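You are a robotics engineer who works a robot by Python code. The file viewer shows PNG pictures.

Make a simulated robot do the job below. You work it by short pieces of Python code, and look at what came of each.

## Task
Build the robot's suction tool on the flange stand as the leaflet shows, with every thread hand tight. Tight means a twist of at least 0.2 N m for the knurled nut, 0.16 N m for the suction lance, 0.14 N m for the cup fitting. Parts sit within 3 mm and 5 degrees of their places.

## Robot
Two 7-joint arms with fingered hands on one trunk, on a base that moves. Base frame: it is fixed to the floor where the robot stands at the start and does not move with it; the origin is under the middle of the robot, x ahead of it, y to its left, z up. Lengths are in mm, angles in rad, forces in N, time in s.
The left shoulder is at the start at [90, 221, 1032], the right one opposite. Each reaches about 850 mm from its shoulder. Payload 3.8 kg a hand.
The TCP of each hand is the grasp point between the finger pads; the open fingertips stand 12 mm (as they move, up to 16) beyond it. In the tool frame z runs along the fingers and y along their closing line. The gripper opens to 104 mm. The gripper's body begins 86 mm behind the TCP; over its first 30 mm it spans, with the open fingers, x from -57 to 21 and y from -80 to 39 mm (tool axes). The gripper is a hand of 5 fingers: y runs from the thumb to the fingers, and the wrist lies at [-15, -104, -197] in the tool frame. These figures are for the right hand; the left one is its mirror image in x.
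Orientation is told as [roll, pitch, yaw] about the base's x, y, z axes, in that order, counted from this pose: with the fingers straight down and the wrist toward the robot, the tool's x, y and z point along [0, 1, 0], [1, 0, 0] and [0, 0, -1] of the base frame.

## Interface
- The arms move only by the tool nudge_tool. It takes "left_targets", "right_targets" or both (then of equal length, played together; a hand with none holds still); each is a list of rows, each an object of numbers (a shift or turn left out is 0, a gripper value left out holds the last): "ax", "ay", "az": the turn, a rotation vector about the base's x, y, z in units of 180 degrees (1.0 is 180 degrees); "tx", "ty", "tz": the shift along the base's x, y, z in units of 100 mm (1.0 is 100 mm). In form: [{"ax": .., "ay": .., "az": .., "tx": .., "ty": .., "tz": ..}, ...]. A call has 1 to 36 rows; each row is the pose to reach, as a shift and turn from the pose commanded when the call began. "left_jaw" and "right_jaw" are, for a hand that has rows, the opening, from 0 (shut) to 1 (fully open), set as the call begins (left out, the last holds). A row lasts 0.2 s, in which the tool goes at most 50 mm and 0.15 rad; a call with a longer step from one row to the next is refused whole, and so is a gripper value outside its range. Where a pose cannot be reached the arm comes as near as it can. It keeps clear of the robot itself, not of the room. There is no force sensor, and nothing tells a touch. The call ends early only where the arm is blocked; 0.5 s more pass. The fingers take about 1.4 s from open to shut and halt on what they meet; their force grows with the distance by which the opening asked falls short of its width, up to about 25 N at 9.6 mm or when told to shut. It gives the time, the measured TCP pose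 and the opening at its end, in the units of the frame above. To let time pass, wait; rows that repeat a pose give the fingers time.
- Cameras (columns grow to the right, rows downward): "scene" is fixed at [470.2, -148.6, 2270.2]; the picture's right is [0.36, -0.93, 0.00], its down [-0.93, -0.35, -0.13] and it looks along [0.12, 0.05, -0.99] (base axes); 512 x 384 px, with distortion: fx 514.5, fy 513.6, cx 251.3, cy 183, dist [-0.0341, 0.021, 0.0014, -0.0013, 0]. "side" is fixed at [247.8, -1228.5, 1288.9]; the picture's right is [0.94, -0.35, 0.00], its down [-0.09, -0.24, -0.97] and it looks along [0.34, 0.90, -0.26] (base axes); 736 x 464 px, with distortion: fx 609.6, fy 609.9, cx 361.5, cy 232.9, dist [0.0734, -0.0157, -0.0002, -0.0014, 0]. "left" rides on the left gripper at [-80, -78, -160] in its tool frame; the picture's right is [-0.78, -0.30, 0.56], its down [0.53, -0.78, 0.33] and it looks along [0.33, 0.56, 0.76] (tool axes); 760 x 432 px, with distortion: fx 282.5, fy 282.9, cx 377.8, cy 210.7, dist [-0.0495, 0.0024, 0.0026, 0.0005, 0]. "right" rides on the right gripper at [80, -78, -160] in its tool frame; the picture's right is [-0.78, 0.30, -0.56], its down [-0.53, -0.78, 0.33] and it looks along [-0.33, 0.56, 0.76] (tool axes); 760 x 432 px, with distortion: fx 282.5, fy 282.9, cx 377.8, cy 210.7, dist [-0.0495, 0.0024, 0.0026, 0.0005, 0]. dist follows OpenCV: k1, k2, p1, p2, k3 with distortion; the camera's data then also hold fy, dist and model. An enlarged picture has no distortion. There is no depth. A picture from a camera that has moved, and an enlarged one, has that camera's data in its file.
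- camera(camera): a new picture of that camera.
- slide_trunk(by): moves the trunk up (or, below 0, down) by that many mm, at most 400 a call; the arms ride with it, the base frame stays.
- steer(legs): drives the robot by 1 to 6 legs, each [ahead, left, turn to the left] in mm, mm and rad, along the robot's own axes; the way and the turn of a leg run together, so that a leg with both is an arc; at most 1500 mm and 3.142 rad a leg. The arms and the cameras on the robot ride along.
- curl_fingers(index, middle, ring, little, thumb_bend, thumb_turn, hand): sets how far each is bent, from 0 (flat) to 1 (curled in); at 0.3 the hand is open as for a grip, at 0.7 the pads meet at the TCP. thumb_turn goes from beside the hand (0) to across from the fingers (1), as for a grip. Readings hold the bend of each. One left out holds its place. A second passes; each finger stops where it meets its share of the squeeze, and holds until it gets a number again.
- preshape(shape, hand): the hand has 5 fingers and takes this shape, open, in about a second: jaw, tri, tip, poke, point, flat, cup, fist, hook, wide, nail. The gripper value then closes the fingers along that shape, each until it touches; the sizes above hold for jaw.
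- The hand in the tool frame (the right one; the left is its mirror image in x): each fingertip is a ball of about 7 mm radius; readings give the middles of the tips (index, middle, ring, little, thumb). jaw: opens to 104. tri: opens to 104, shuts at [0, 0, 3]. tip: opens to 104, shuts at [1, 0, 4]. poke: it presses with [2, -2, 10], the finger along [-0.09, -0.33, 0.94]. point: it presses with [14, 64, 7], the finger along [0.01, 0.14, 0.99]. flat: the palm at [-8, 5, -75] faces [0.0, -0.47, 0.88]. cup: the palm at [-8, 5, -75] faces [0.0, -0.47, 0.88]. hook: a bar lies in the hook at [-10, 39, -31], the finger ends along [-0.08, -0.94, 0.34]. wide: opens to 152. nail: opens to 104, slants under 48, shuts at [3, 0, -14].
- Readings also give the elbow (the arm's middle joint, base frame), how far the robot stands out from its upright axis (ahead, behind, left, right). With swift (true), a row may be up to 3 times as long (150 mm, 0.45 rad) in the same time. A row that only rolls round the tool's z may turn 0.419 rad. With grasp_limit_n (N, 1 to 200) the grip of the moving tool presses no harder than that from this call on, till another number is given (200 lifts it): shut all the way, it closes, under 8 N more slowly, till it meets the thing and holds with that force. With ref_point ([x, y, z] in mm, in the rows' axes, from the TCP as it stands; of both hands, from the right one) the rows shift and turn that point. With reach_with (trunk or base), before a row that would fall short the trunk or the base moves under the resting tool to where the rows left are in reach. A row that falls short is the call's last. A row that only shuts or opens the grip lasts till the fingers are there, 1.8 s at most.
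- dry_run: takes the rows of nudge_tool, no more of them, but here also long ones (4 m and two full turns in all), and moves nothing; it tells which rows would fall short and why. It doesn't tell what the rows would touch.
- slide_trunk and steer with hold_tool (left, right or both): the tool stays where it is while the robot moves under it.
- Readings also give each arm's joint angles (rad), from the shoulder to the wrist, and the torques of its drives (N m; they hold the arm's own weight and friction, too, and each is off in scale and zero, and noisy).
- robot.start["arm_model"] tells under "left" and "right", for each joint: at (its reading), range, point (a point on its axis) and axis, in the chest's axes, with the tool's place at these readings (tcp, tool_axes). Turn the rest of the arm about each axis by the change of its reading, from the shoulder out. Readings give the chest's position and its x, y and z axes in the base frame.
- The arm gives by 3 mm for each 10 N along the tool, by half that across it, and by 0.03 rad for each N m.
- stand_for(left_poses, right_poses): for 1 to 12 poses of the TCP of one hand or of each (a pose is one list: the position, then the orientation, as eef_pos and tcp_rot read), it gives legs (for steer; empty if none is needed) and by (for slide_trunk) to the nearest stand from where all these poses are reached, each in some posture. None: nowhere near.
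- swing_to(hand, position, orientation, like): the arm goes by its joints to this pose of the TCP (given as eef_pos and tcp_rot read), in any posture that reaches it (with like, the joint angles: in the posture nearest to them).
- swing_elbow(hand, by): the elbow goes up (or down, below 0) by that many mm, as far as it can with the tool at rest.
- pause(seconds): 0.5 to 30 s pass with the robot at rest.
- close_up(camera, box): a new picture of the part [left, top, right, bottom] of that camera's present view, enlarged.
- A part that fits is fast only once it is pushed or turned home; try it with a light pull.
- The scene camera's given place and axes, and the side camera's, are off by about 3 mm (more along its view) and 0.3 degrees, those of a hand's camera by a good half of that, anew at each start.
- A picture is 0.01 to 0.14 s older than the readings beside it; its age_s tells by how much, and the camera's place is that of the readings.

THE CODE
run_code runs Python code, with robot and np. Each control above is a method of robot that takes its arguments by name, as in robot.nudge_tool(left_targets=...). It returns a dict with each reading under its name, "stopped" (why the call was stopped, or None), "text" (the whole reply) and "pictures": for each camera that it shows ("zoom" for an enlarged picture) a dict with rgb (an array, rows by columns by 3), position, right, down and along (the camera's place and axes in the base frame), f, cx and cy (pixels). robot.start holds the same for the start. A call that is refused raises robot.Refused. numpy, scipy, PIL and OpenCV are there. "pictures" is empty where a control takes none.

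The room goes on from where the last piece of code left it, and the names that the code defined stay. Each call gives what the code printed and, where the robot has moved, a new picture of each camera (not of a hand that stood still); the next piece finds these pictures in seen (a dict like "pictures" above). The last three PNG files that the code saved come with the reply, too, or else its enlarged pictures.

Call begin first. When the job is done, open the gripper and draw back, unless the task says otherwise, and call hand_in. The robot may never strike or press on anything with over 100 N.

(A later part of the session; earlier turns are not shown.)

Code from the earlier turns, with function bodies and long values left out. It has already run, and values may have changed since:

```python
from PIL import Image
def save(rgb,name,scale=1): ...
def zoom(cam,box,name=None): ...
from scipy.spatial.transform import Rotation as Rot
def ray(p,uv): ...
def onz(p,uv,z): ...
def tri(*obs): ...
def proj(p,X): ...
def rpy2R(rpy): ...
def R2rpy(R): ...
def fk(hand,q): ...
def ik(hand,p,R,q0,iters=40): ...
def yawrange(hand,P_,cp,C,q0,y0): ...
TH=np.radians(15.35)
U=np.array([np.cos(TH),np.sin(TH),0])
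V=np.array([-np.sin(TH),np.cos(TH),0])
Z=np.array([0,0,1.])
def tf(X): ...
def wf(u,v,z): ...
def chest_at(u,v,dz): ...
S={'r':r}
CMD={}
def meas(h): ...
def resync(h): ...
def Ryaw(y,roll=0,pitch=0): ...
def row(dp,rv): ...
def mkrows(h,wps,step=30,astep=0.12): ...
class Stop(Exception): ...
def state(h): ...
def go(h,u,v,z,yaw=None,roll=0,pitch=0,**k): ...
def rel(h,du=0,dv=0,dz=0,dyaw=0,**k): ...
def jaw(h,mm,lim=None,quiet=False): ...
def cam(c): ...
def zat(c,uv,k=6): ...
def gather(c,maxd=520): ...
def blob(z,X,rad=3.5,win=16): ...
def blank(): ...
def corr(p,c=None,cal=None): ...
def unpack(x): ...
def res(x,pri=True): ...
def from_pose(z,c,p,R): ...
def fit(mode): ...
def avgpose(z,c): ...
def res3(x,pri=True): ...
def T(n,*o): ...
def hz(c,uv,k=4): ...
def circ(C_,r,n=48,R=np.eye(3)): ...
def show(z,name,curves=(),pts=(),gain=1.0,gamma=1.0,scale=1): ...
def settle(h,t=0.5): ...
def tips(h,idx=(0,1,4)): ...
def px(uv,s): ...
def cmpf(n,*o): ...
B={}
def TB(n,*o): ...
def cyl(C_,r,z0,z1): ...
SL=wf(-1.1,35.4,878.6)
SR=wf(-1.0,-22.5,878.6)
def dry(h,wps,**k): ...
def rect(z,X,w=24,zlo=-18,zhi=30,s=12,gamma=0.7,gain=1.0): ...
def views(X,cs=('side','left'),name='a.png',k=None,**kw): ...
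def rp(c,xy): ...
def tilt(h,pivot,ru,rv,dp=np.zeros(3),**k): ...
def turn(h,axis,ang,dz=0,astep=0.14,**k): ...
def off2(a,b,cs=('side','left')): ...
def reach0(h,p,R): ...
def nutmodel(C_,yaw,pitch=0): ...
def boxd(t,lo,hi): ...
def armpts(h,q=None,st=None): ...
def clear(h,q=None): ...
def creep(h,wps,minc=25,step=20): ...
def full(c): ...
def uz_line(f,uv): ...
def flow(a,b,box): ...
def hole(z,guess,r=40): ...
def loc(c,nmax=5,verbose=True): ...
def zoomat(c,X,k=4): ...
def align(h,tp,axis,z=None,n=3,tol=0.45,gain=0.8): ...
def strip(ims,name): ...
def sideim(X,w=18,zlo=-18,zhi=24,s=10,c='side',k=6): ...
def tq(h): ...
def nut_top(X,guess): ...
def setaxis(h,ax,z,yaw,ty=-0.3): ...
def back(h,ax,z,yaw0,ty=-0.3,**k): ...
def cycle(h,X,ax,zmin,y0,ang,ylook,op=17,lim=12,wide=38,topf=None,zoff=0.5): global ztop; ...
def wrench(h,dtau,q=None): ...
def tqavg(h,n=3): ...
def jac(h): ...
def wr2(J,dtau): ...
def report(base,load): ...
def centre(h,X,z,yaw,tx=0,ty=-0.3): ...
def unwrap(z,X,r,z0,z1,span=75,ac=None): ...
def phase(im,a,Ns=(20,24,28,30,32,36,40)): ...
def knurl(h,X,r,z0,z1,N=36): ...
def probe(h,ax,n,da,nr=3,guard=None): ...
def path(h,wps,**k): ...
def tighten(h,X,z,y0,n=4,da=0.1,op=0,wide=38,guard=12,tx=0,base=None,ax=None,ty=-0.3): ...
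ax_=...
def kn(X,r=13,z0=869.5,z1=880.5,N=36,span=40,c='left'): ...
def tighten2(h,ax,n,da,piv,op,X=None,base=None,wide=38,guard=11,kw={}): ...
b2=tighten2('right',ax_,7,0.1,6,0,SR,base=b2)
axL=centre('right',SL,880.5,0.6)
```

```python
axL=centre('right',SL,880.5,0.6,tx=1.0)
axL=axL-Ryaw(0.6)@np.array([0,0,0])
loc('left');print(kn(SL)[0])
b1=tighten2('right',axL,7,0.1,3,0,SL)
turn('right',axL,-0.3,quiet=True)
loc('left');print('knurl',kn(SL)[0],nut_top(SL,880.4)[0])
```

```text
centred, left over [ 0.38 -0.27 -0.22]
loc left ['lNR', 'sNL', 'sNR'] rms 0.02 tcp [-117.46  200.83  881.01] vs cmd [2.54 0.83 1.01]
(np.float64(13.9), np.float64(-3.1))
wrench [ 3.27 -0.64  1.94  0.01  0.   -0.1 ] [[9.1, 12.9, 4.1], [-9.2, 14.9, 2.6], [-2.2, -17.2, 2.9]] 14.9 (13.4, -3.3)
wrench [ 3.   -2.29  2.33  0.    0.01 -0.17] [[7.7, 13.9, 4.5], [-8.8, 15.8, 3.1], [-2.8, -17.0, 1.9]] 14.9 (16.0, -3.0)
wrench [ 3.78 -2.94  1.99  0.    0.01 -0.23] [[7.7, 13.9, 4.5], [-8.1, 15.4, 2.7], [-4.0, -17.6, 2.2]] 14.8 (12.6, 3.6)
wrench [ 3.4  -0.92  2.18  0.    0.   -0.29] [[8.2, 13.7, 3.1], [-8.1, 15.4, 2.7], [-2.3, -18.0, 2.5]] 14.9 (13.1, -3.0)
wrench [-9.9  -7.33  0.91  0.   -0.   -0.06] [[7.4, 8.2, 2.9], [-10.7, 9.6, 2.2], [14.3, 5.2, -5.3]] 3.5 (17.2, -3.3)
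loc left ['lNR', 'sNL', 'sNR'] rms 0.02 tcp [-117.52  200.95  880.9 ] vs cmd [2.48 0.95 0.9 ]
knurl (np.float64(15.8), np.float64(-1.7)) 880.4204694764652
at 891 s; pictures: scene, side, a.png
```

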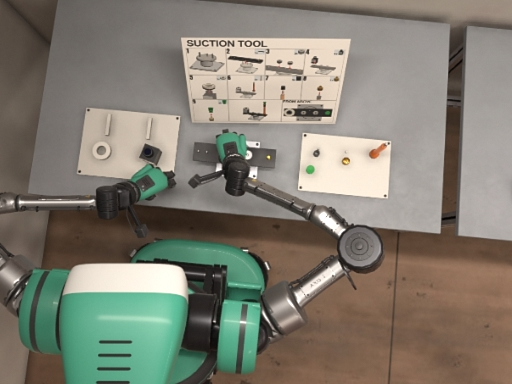

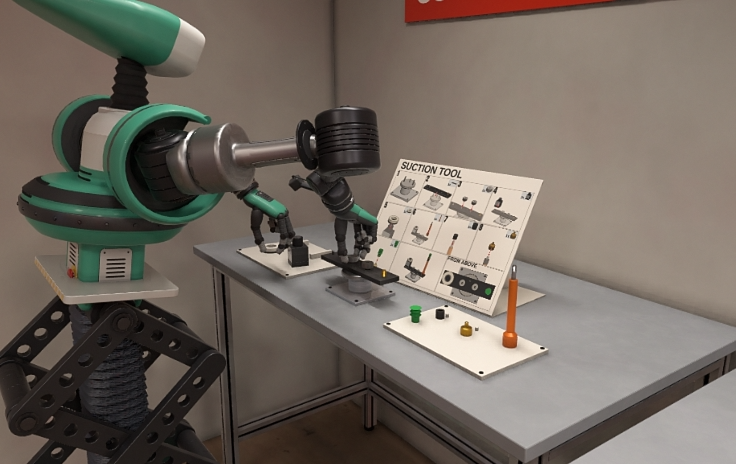

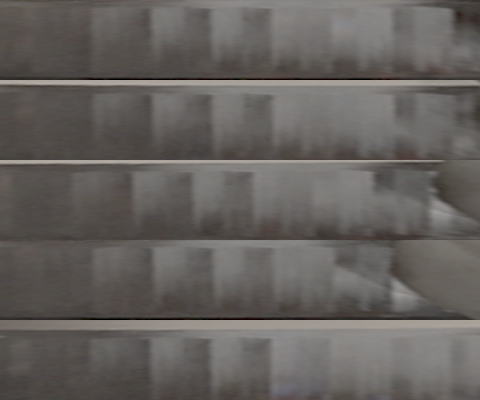

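```python
axL=centre('right',SL,880.5,0.6,tx=0.5)
loc('left',verbose=False);ph0=kn(SL)[0][1];print('start',ph0)
h='right';p,R=CMD[h];a2=axL+R@np.array([0,-4,0])
turn(h,a2,0.1,quiet=True);turn(h,a2,-0.1,quiet=True)
base=probe(h,a2,9,0.05,nr=3);turn(h,a2,0.55,quiet=True);turn(h,a2,-0.1,quiet=True)
jaw(h,0,lim=200,quiet=True);k=0
for b in base:
    l=probe(h,a2,1,0.05,nr=2)[0];k+=1
    loc('left',verbose=False);ph=kn(SL)[0][1];d=(ph-ph0+7.5)%10-7.5
    print('T',round(wr2(l[1],l[0]-b[0])[5],2),wr2(l[1],l[0]-b[0])[:2],l[2],l[3],'turned',round(d,1))
    if d<-3.8 or l[3]<11: break
for op in (14,20,38):
    jaw(h,op,quiet=True);loc('left',verbose=False);print(op,'turned',round((kn(SL)[0][1]-ph0+7.5)%10-7.5,1))
turn(h,a2,k*0.05,quiet=True);loc('left',verbose=False);print('turned',round((kn(SL)[0][1]-ph0+7.5)%10-7.5,1));blank()
```

```text
centred, left over [-0.1   0.09  0.09]
start -1.0
T 0.01 [-2.13 -0.9 ] [[10.9, 12.9, 4.1], [-7.8, 15.1, 4.0], [0.7, -17.1, 2.6]] 14.0 turned 0.2
T -0.04 [-2.8  -1.35] [[10.9, 12.9, 4.1], [-7.8, 15.1, 4.0], [0.7, -17.1, 2.6]] 13.9 turned 0.2
T -0.06 [-1.74 -0.96] [[10.9, 12.9, 4.1], [-7.8, 15.1, 4.0], [0.3, -16.6, 1.7]] 13.5 turned 0.1
T -0.15 [-2.24 -3.04] [[7.3, 13.4, 4.2], [-7.1, 15.7, 3.6], [-0.8, -17.3, 3.2]] 13.5 turned -0.5
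T -0.17 [-2.15 -3.61] [[9.3, 13.6, 3.6], [-7.3, 15.3, 4.8], [-2.3, -16.5, 2.2]] 13.0 turned -0.7
T -0.27 [-2.29 -3.66] [[9.3, 13.6, 3.6], [-7.2, 14.6, 5.6], [-1.4, -17.0, 2.9]] 13.0 turned -1.0
T -0.31 [-1.12 -2.55] [[9.3, 13.6, 3.6], [-7.2, 14.6, 5.6], [-1.4, -17.0, 2.9]] 13.0 turned -1.7
T -0.06 [ -9.73 -11.52] [[5.8, 10.0, 2.8], [-9.0, 11.8, 2.8], [13.8, 4.8, -7.0]] 6.2 turned -4.7
14 turned -3.8
20 turned -4.2
38 turned -4.2
turned -4.0
at 921 s; pictures: scene, right, side, x.png
```

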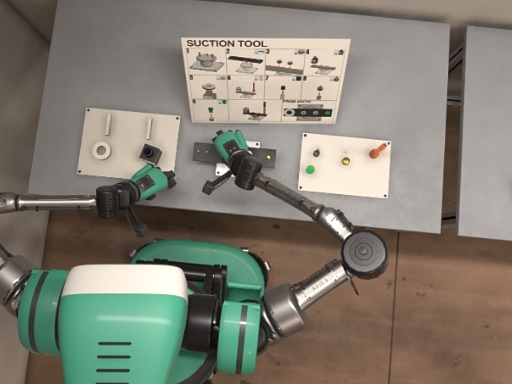

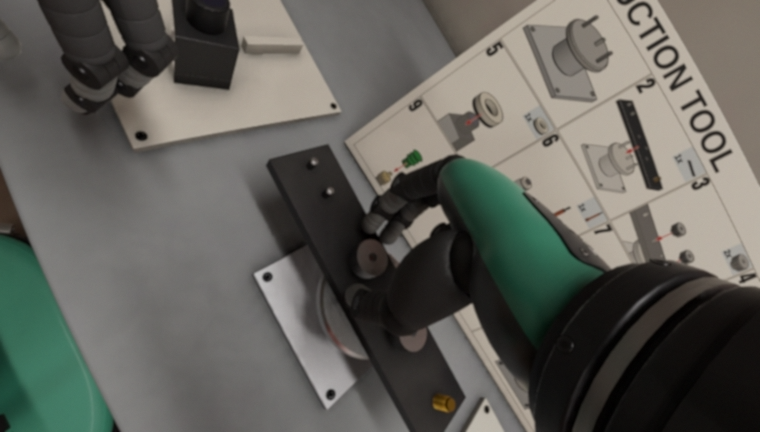

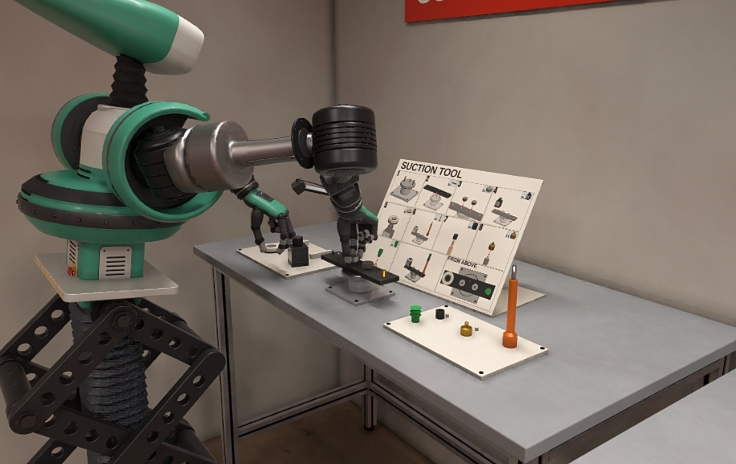

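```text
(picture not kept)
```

```python
rel('right',dz=70,step=15,quiet=True)
go('right',-60,-200,1080,0.3,quiet=True)
go('right',-120,-280,1240,0.0,quiet=True)
r=robot.swing_elbow(hand='right',by=160);S['r']=r;print(clear('right'),r['right_joint angles'])
go('left',-90,220,960,-0.5,quiet=True)
go('left',-10,120,1010,0.0,jaw=0.6)
f=full('left');save(f['rgb'],'a.png')
```

```text
sh [-424.  -70. 1141.] el [-404. -362. 1170.] wr [-226. -294. 1438.] {'upper': 374, 'elbow': 366, 'fore': 401, 'wrist': 586, 'hand': 391, 'cam': 572} [2.583, 1.55, -1.452, 1.848, 1.676, -1.89, 0.316]
left uvz [  -7.38  122.01 1012.2 ] yaw -0.004 err uvz [2.62 2.01 2.2 ] rot(mrad) [ 1. -3. -4.] w 62.2
at 930 s; pictures: scene, right, left, side, a.png
```

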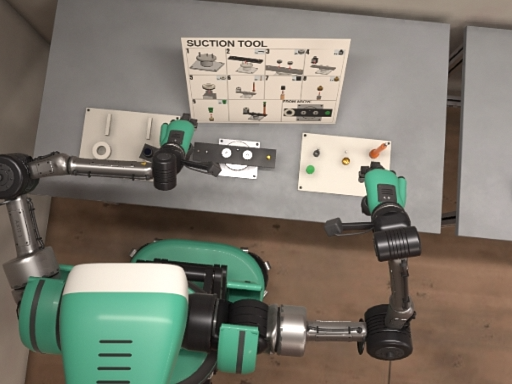

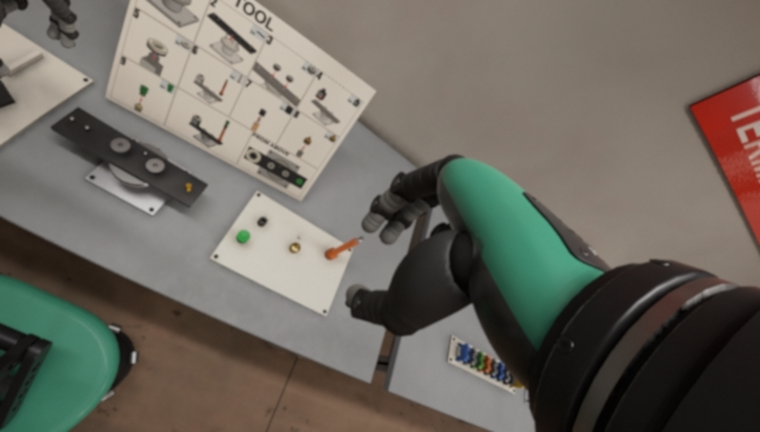

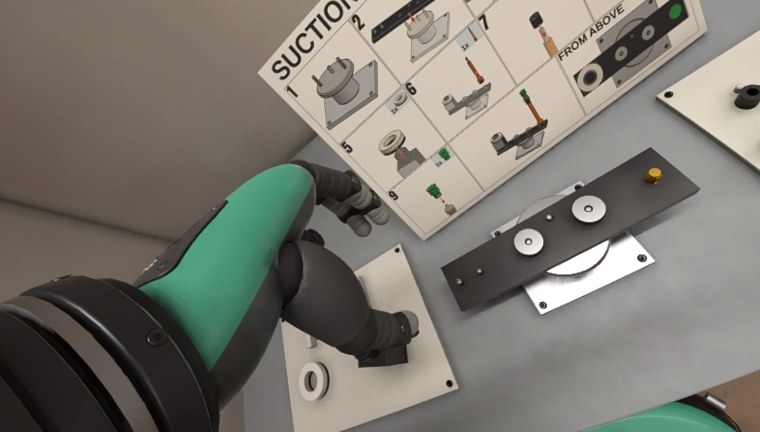

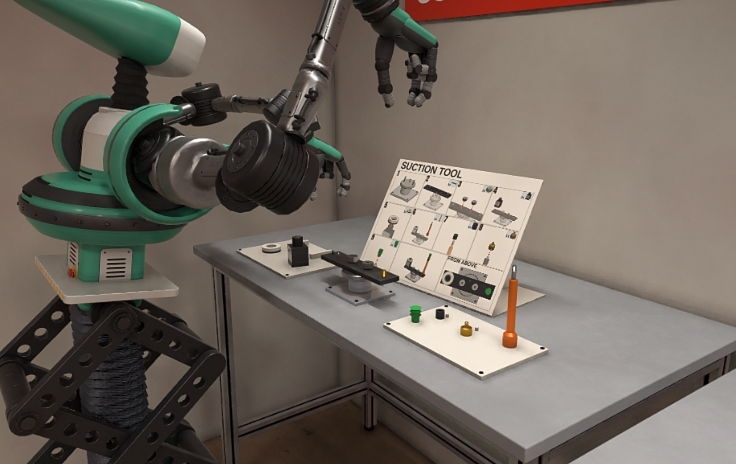

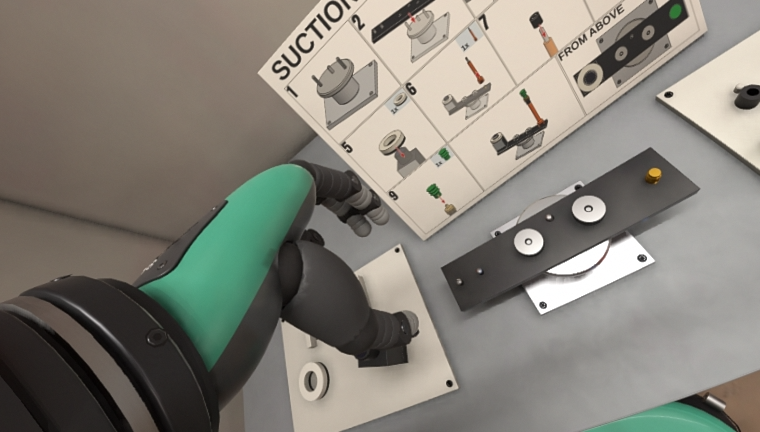

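```python
z=hz('left',(520,125),6);show(z,'a.png',scale=1.4)
z=hz('side',(497,205),6);show(z,'b.png',scale=1.4)
loc('left');zdl=zoomat('left',wf(-2,102,870),6);zds=zoomat('side',wf(-2,102,870),6)
Image.fromarray(np.vstack([(255*(zdl['rgb'][:,:736]/255.)**0.7).astype(np.uint8),(255*(zds['rgb']/255.)**0.7).astype(np.uint8)])).save('c.png');print(zdl['rgb'].shape)
```

```text
loc left ['sNL', 'sNR', 'lNR', 'lFR', 'rFL'] rms 0.02 tcp [  -7.37  122.41 1011.9 ] vs cmd [2.63 2.41 1.9 ]
(434, 760, 3)
at 930 s; pictures: a.png, b.png, c.png
```

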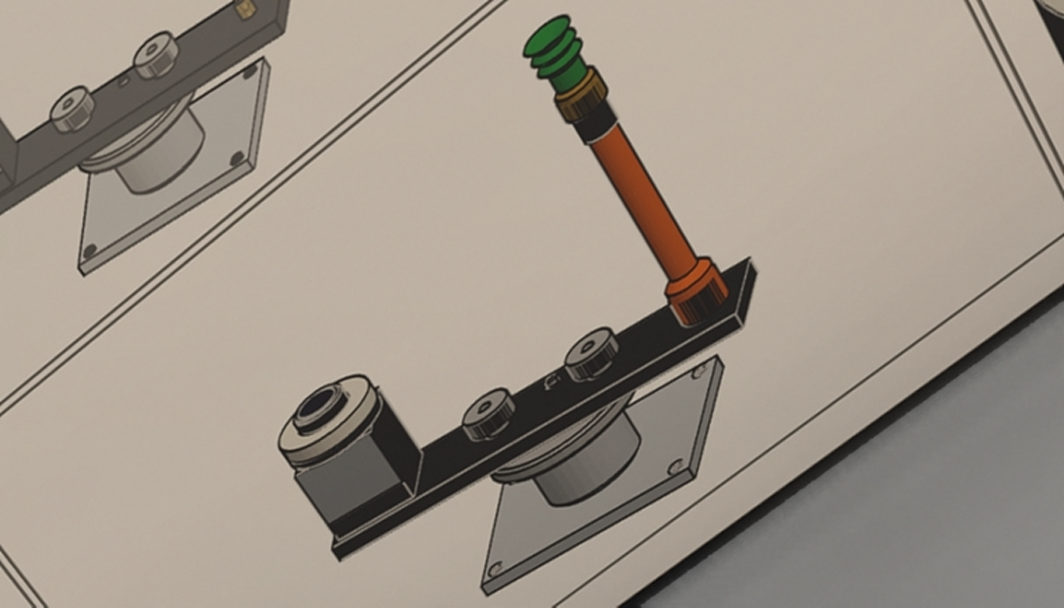

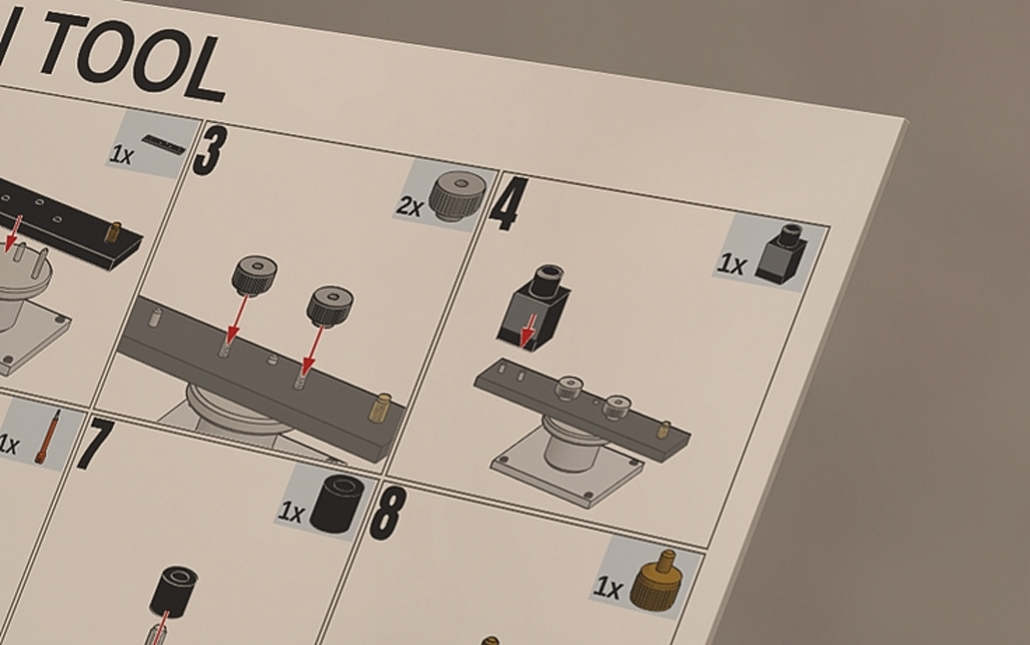

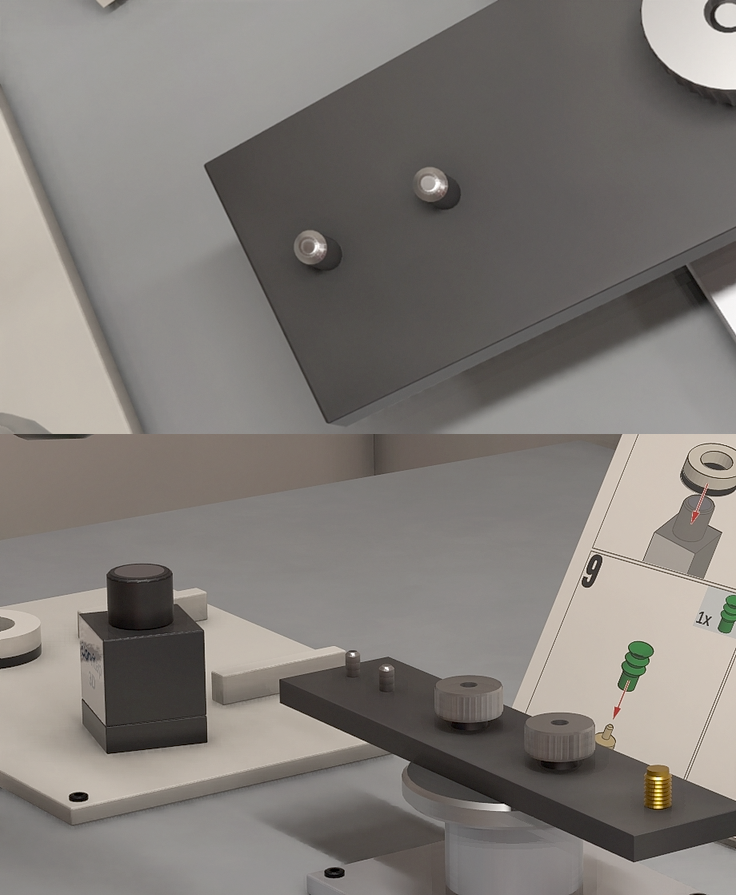

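```python
TB('d1',(zdl,(308.5,246)),(zds,(352.5,652-434)))
TB('d2',(zdl,(428,183)),(zds,(386.5,666-434)))
TB('NL',(zdl,(327,422)),(zds,(279,678-434)))
TB('FL',(zdl,(204,165)),(zds,(388,656-434)))
p,R=CMD['left'];CMD['left']=(p+2.4*U+1.3*V+1.2*Z,R)
go('left',10,300,960,0,hold=1)
loc('left');zbl=zoomat('left',wf(-18,253,860),5);show(zbl,'a.png',gamma=0.7,scale=1.5)
zbs=zoomat('side',wf(-18,253,850),6);show(zbs,'b.png',gamma=0.6,scale=1.5)
```

```text
d1 [ -1.58 114.9  874.15] [0.07, 0.07]
d2 [ -1.43  91.01 874.17] [0.12, 0.12]
NL [-27.48 128.38 864.82] [0.02, 0.02]
FL [ 24.05 128.52 864.58] [0.23, 0.23]
left uvz [ 11.6  300.34 960.9 ] yaw -0.004 err uvz [1.6  0.34 0.9 ] rot(mrad) [ 1. -3. -4.] w 62.2
loc left ['lNR', 'lFR'] rms 0.05 tcp [ 11.2  299.98 960.17] vs cmd [ 1.2  -0.02  0.17]
at 933 s; pictures: scene, left, side, a.png, b.png
```

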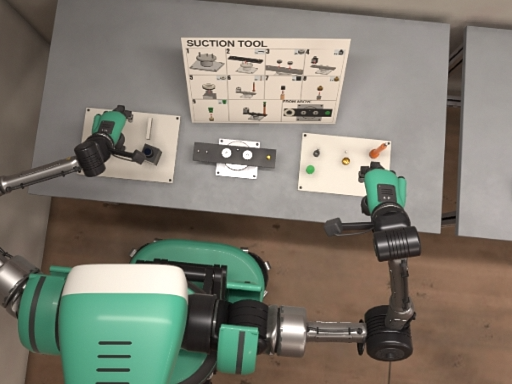

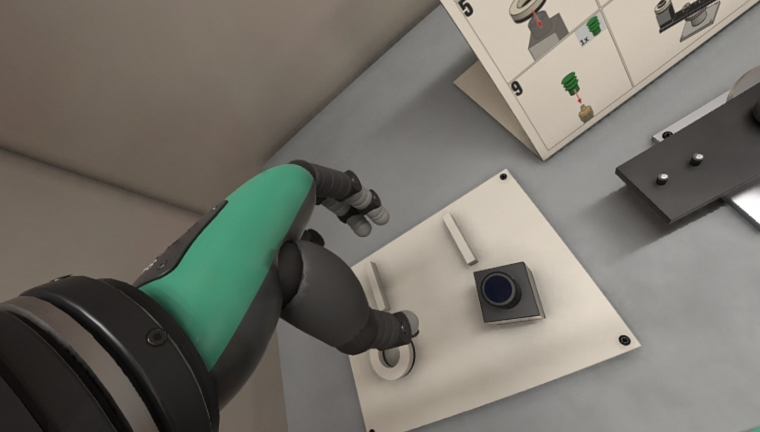

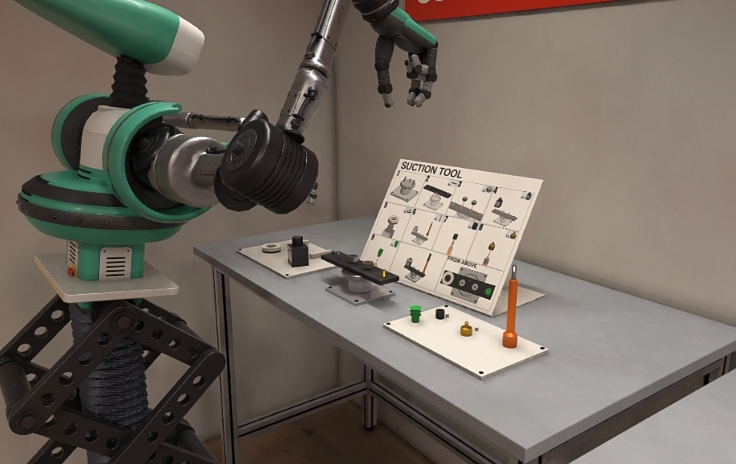

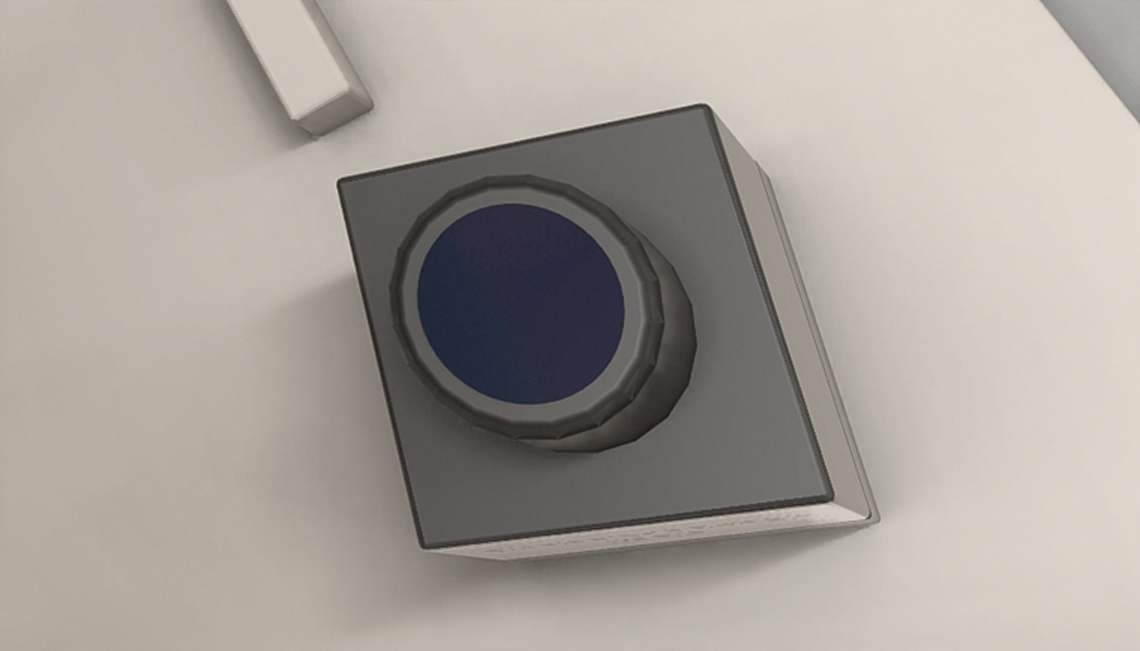

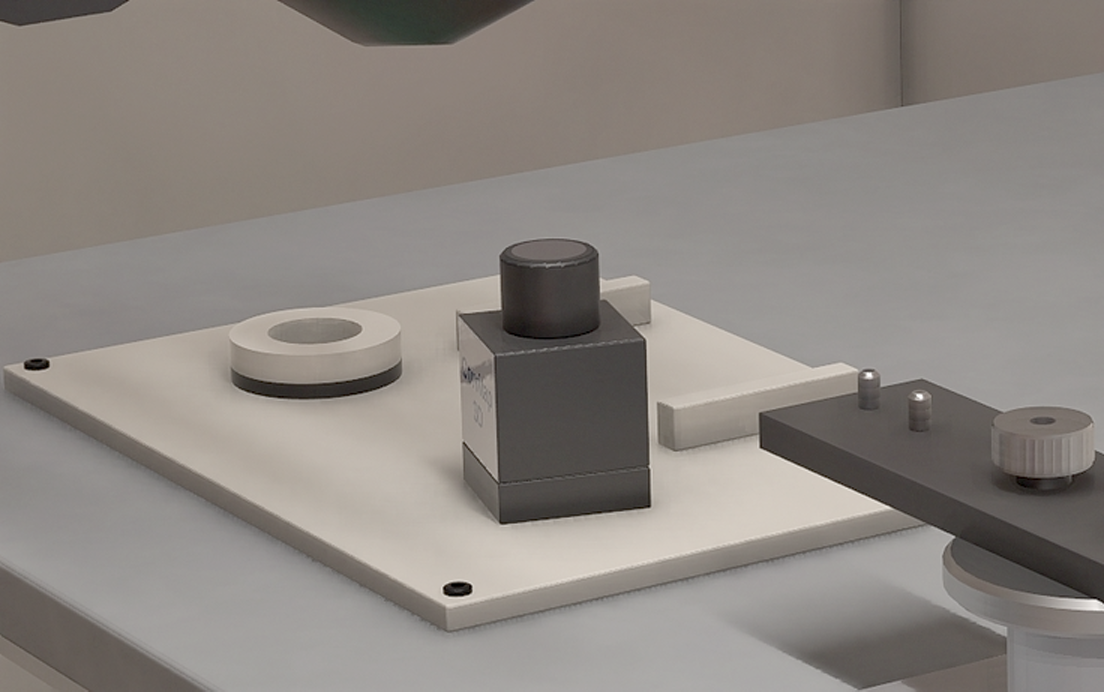

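```python
TB('cNR',(zbl,px((835,501),1.5)),(zbs,px((495,356),1.5)))
TB('cFR',(zbl,px((710,102),1.5)),(zbs,px((646,340),1.5)))
TB('cNL',(zbl,px((421,550),1.5)),(zbs,px((458,315),1.5)))
TB('lens',(zbl,px((521,303),1.5)),(zbs,px((549,250),1.5)))
TB('cNRb',(zbl,px((880,522),1.5)),(zbs,px((501,523),1.5)))
zt=np.mean([B[k][2] for k in('cNR','cFR','cNL')])
cs=np.array([tf(onz(zbl,px(uv,1.5),zt)) for uv in((835,501),(710,102),(336,179),(421,550))]);print(cs)
cb=cs.mean(0);e1=(cs[1]-cs[0]+cs[2]-cs[3])/2;e2=(cs[3]-cs[0]+cs[2]-cs[1])/2
yb=(np.arctan2(e1[1],e1[0])+np.arctan2(e2[1],e2[0])-np.pi/2)/2;print(cb,np.linalg.norm(e1),np.linalg.norm(e2),yb)
def boxm(c,yaw,a,z0,z1):
    R=Rot.from_euler('z',TH+yaw).as_matrix();q=[np.array([sx*a,sy*a,0]) for sx,sy in((1,1),(1,-1),(-1,-1),(-1,1),(1,1))]
    c=np.array([c[0],c[1],0]);return [[c+R@k+zz*Z for k in q] for zz in(z0,z1)]
go('left',cb[0]-1,cb[1],920,yb,jaw=66/104)
go('left',cb[0]-1,cb[1],852,yb,step=10,hold=2)
hp=loc('left')
z=zoomat('left',wf(*cb),2.5);show(z,'a.png',boxm(wf(*cb),yb,20,808,zt),tips('left'),gamma=0.7)
z=zoomat('side',wf(*cb),6);show(z,'b.png',boxm(wf(*cb),yb,20,808,zt),tips('left'),gamma=0.7)
```

```text
cNR [-45.33 237.7  856.92] [0.06, 0.06]
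cFR [ -3.67 225.73 857.11] [0.06, 0.06]
cNL [-33.57 279.7  857.  ] [0.01, 0.01]
lens [-18.67 252.61 879.75] [0.03, 0.03]
cNRb [-45.42 237.7  808.21] [0.18, 0.18]
[[-45.39 237.72 857.01]
 [ -3.59 225.71 857.01]
 [  8.35 267.83 857.01]
 [-33.58 279.7  857.01]]
[-18.55 252.74 857.01] 43.53232229392624 43.69537205358526 -0.27648595420821576
left uvz [-19.4  252.75 920.5 ] yaw -0.275 err uvz [0.15 0.01 0.5 ] rot(mrad) [ 2. -6.  2.] w 67.4
left uvz [-19.45 252.56 851.4 ] yaw -0.276 err uvz [ 0.1  -0.18 -0.6 ] rot(mrad) [-2. -4.  1.] w 67.4
loc left ['lNR', 'sNL', 'lFR'] rms 0.02 tcp [-18.8  253.52 851.49] vs cmd [ 0.76  0.78 -0.51]
at 936 s; pictures: scene, left, side, a.png, b.png
```

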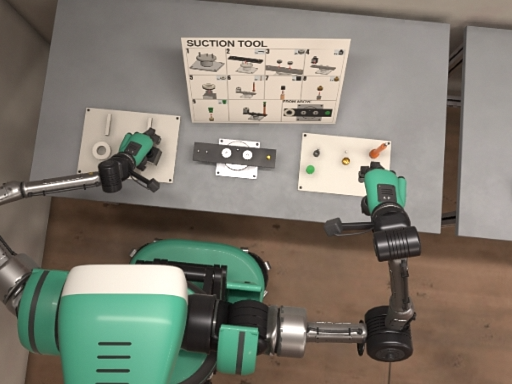

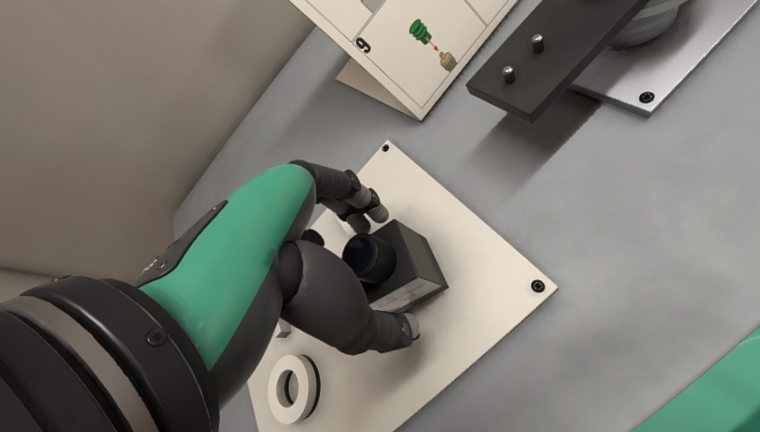

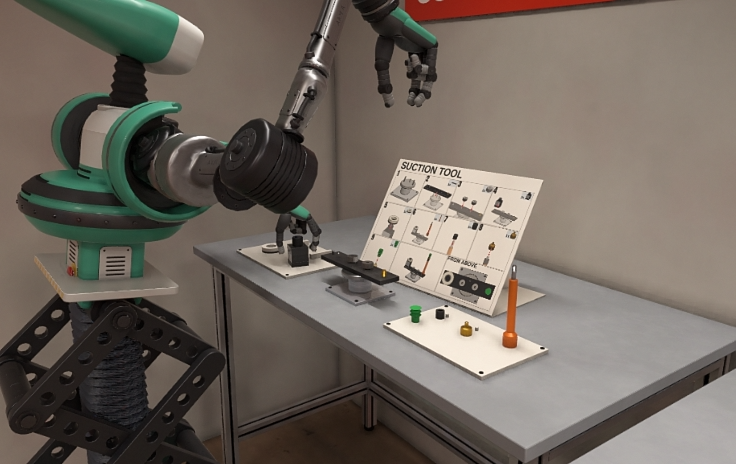

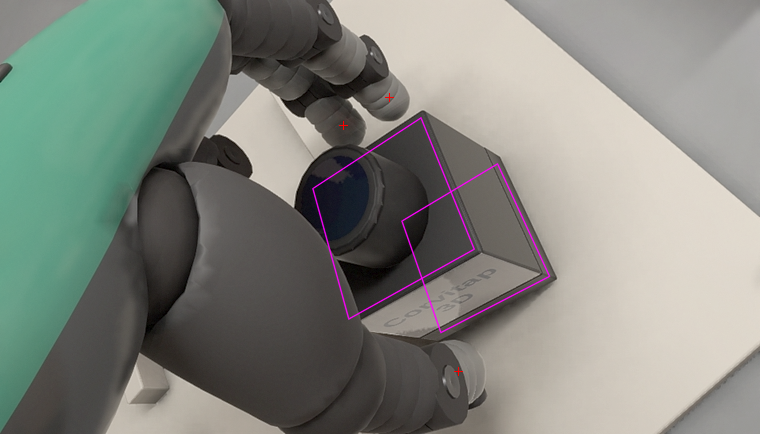

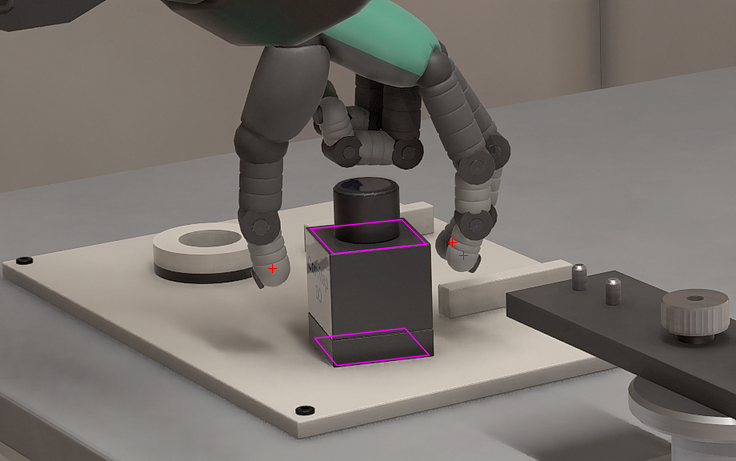

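```python
jaw('left',50,lim=12,quiet=True)
jaw('left',33,lim=12)
rel('left',dz=6,step=2,hold=1);print(S['r']['left_fingertips'])
z=zoomat('side',wf(*cb),6);show(z,'a.png',boxm(wf(*cb),yb,22,814,zt+6),gamma=0.7)
rel('left',dz=82,step=14,quiet=True)
DM=(B['d1']+B['d2'])/2;dm=tf(DM);yd=-np.arctan2((B['d1']-B['d2'])@U,(B['d1']-B['d2'])@V);print(dm,yd)
go('left',dm[0]-1,dm[1],938,0.003,step=18,quiet=True)
go('left',dm[0]-1,dm[1],923,0.003,step=6,hold=2);print(S['r']['left_fingertips'])
hp=loc('left')
zbl=zoomat('left',DM+25*Z,3);show(zbl,'b.png',boxm(DM,0.003,21.8,879,928),gamma=0.6,scale=1.5)
zbs=zoomat('side',DM+25*Z,6);show(zbs,'c.png',boxm(DM,0.003,21.8,879,928),gamma=0.6,scale=1.5)
```

```text
left uvz [-18.97 252.43 851.5 ] yaw -0.276 err uvz [ 0.58 -0.32 -0.5 ] rot(mrad) [-2. -5.  1.] w 37.9 [[-9.6, 26.6, 4.0], [8.5, 26.9, 3.8], [25.0, -7.0, -60.5], [36.2, -7.6, -66.4], [-0.3, -27.1, 3.3]]
left uvz [-18.81 254.14 858.1 ] yaw -0.276 err uvz [0.74 1.4  0.1 ] rot(mrad) [-2. -5.  1.] w 38.1
[[-9.6, 26.6, 4.0], [7.5, 27.0, 4.7], [24.7, -3.8, -66.5], [37.1, -6.2, -70.9], [-0.3, -27.1, 3.3]]
[ -1.5  102.96 874.16] 0.006269679061330529
left uvz [ -2.49 102.82 921.3 ] yaw 0.000 err uvz [ 0.02 -0.13 -1.7 ] rot(mrad) [-2. -5. -3.] w 37.8
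[[-9.0, 26.0, 4.4], [8.9, 26.3, 3.9], [24.7, -3.8, -66.5], [37.1, -6.2, -70.9], [0.3, -28.2, 3.0]]
loc left ['sNL', 'sNR', 'lNR', 'rFL'] rms 0.01 tcp [ -1.88 103.29 922.17] vs cmd [ 0.62  0.33 -0.83]
at 944 s; pictures: scene, left, side, a.png, b.png, c.png
```

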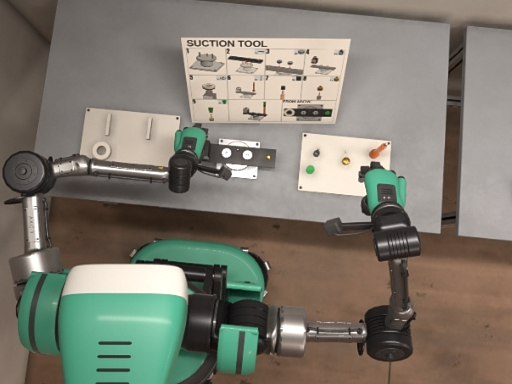

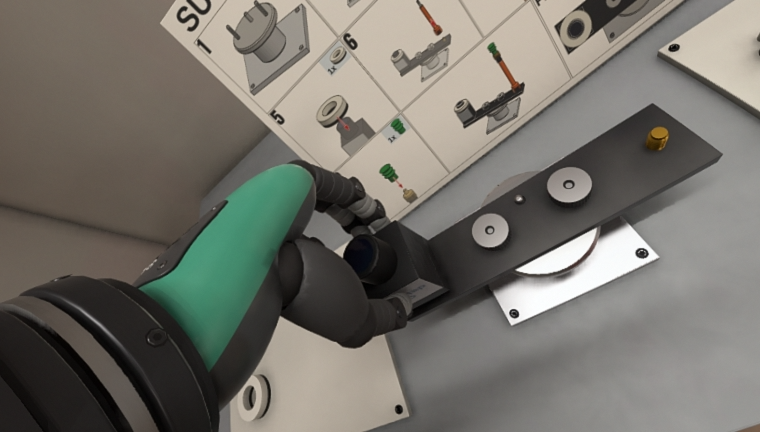

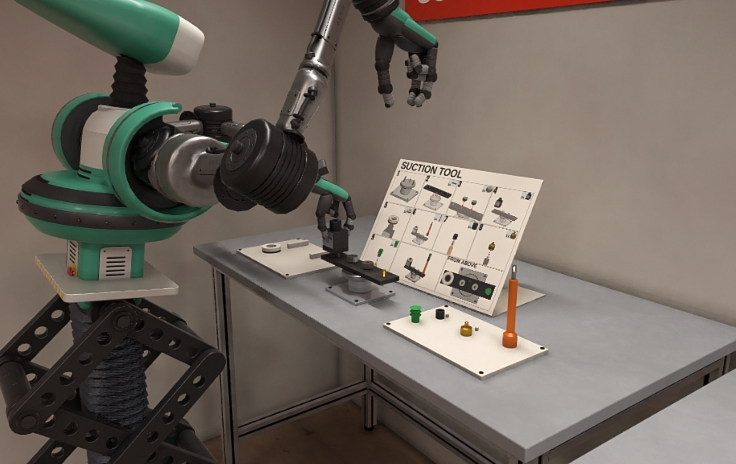

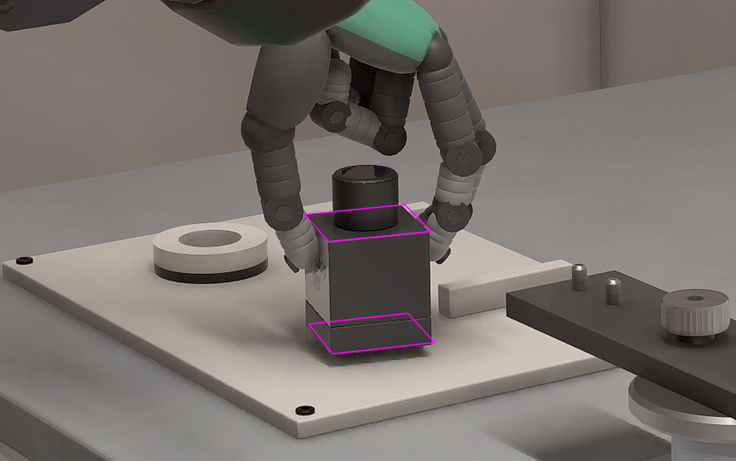

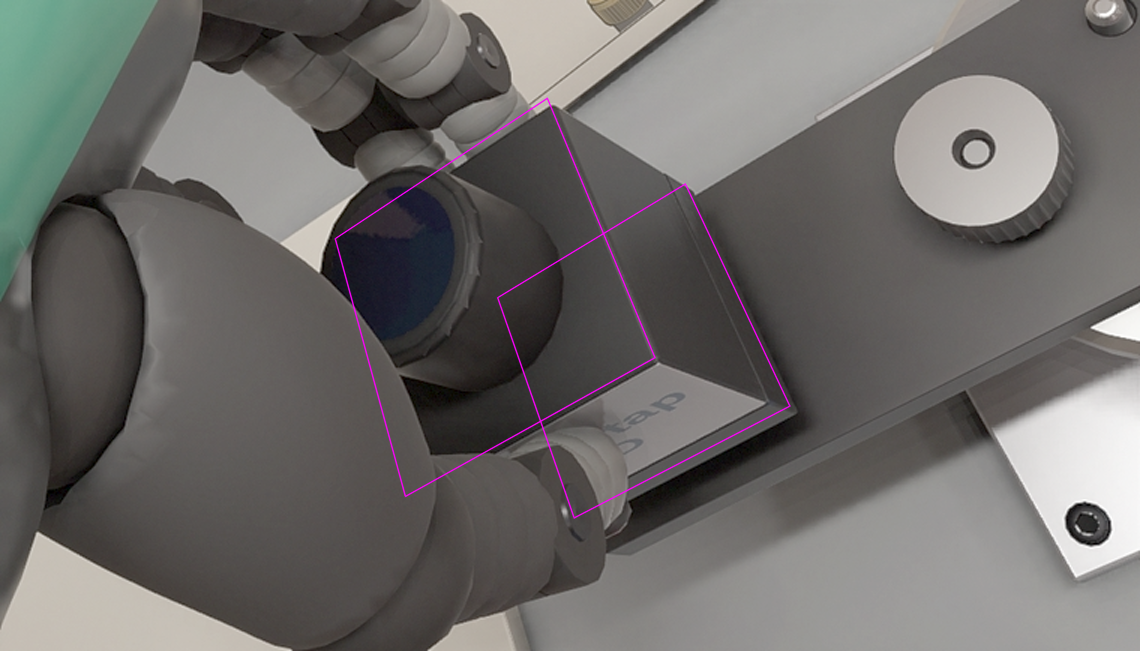

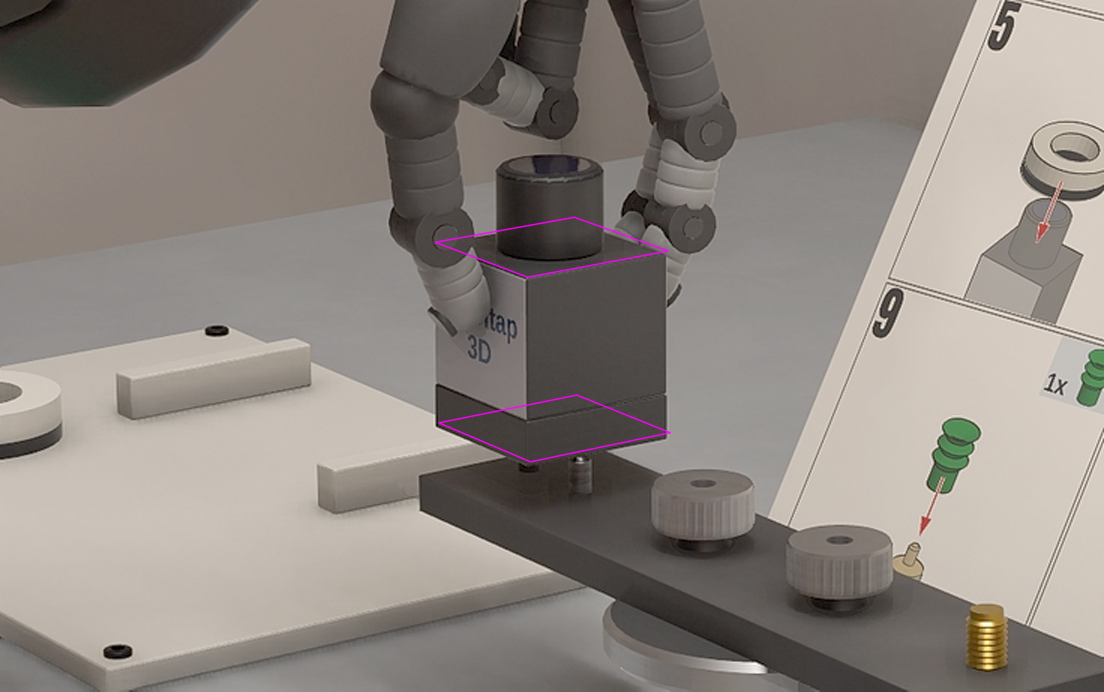

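```python
for n,a,b,ex in(('tNR',(657,362),(527,279),(-21.8,-21.8)),('tFR',(555,104),(666,254),(21.8,-21.8)),('bNR',(796,411),(528,464),(-21.8,-21.8)),('bFR',(692,192),(666,437),(21.8,-21.8))):
    x,e=tri((zbl,px(a,1.5)),(zbs,px(b,1.5)));print(n,tf(x)-dm*[1,1,0]-[ex[0],ex[1],0],e)
```

```text
tNR [ -0.22  -0.03 927.4 ] [0.27, 0.27]
tFR [ -1.12  -0.56 927.34] [0.12, 0.12]
bNR [ -0.99  -0.61 878.6 ] [0.08, 0.08]
bFR [ -1.5   -0.25 878.  ] [0.14, 0.14]
at 944 s; pictures: none, as the robot has not moved
```

```python
rel('left',du=1.1,dv=0.4,dz=-1.5,hold=1)
hp=loc('left');t0=tqavg('left')
rel('left',dz=-6.5,step=1,hold=1);hp=loc('left');print(wr2(jac('left'),tqavg('left')-t0),S['r']['left_fingertips'])
zbl=zoomat('left',DM+25*Z,3);show(zbl,'b.png',boxm(DM,0.003,21.8,870.3,919.3),gamma=0.6)
zbs=zoomat('side',DM+25*Z,6);show(zbs,'c.png',boxm(DM,0.003,21.8,870.3,919.3),gamma=0.6,scale=1.5)
```

```text
left uvz [ -1.53 103.29 920.3 ] yaw 0.000 err uvz [-0.13 -0.07 -1.2 ] rot(mrad) [-2. -5. -3.] w 37.8
loc left ['sNL', 'sNR', 'lNR', 'rFL'] rms 0.01 tcp [ -1.17 103.37 921.27] vs cmd [ 0.23  0.02 -0.23]
left uvz [ -1.7  103.02 914.5 ] yaw 0.000 err uvz [-0.3  -0.33 -0.5 ] rot(mrad) [-2. -5. -3.] w 37.9
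loc left ['sNL', 'sNR', 'lNR', 'rFL'] rms 0.02 tcp [ -1.08 103.67 915.3 ] vs cmd [0.32 0.32 0.3 ]
[-0.11 -0.61 -0.85  0.01 -0.02  0.05] [[-9.0, 26.0, 4.4], [8.9, 26.3, 3.9], [24.7, -3.8, -66.5], [37.1, -6.2, -70.9], [-0.2, -28.4, 3.0]]
at 948 s; pictures: scene, left, side, b.png, c.png
```

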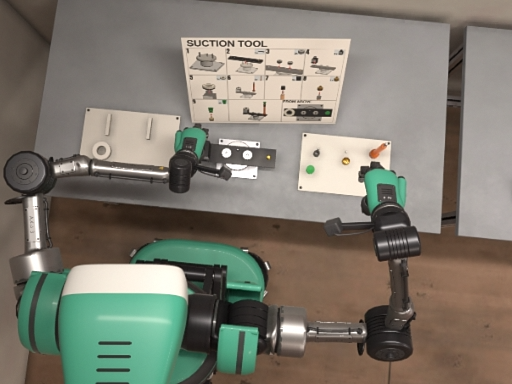

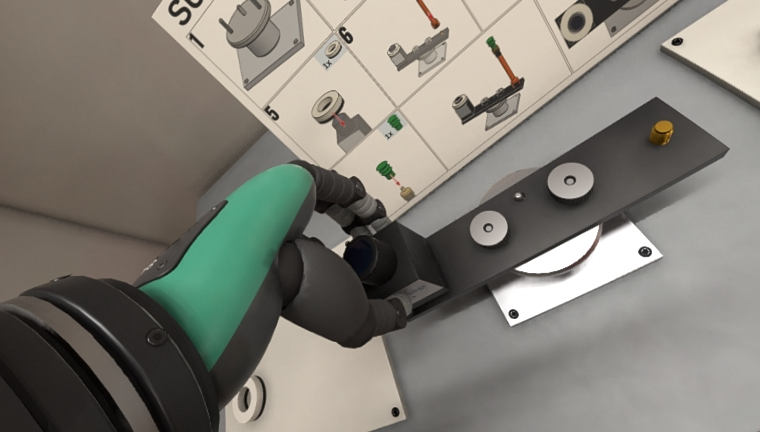

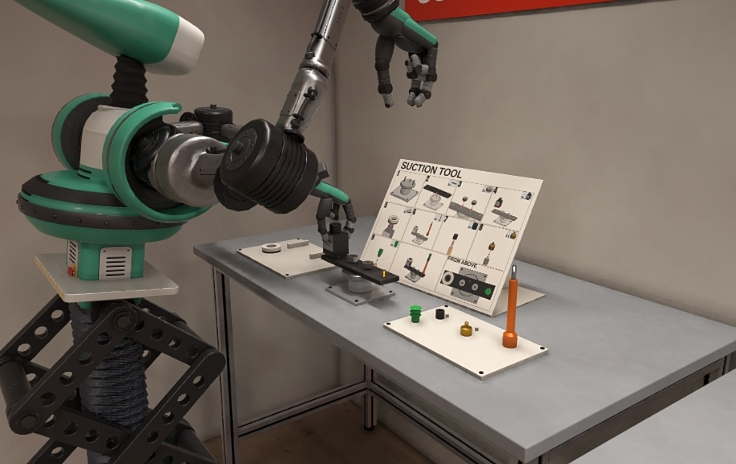

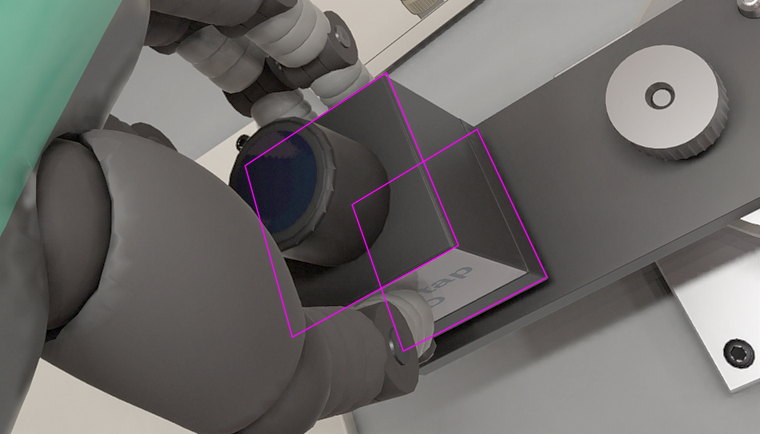

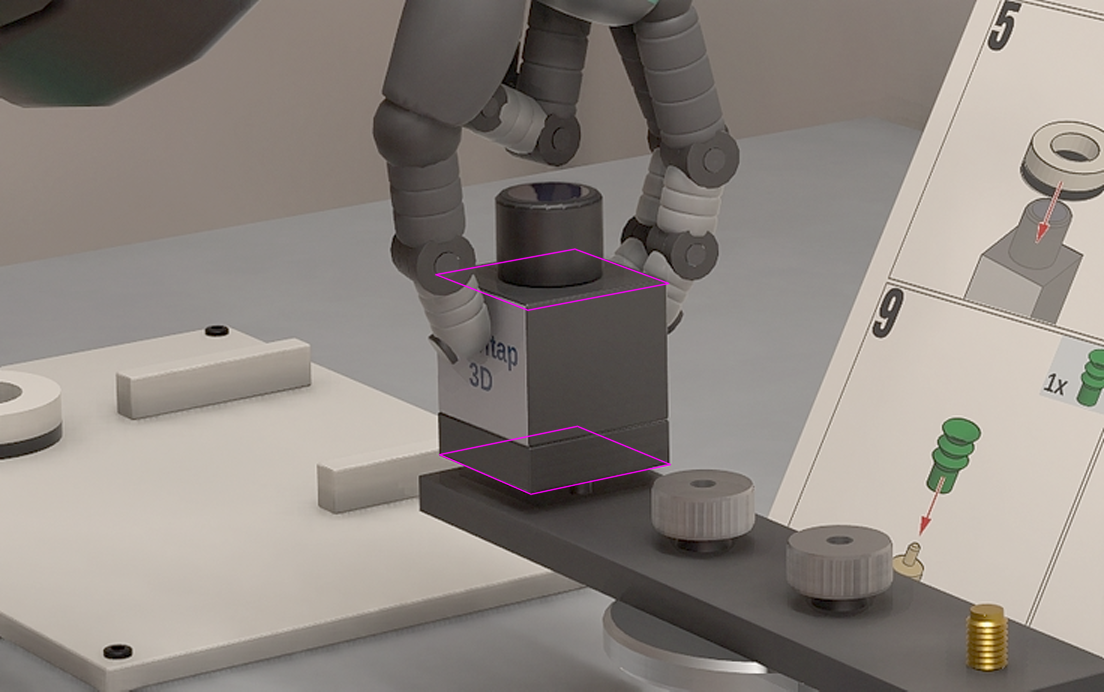

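```python
import inspect
print(state() if callable(state) else state)
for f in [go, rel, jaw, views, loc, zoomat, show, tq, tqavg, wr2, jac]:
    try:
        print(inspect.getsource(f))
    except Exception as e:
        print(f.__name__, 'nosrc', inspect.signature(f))
```

```text
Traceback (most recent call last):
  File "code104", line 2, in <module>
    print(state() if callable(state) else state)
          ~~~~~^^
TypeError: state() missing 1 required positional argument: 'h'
at 948 s; pictures: none, as the robot has not moved
```

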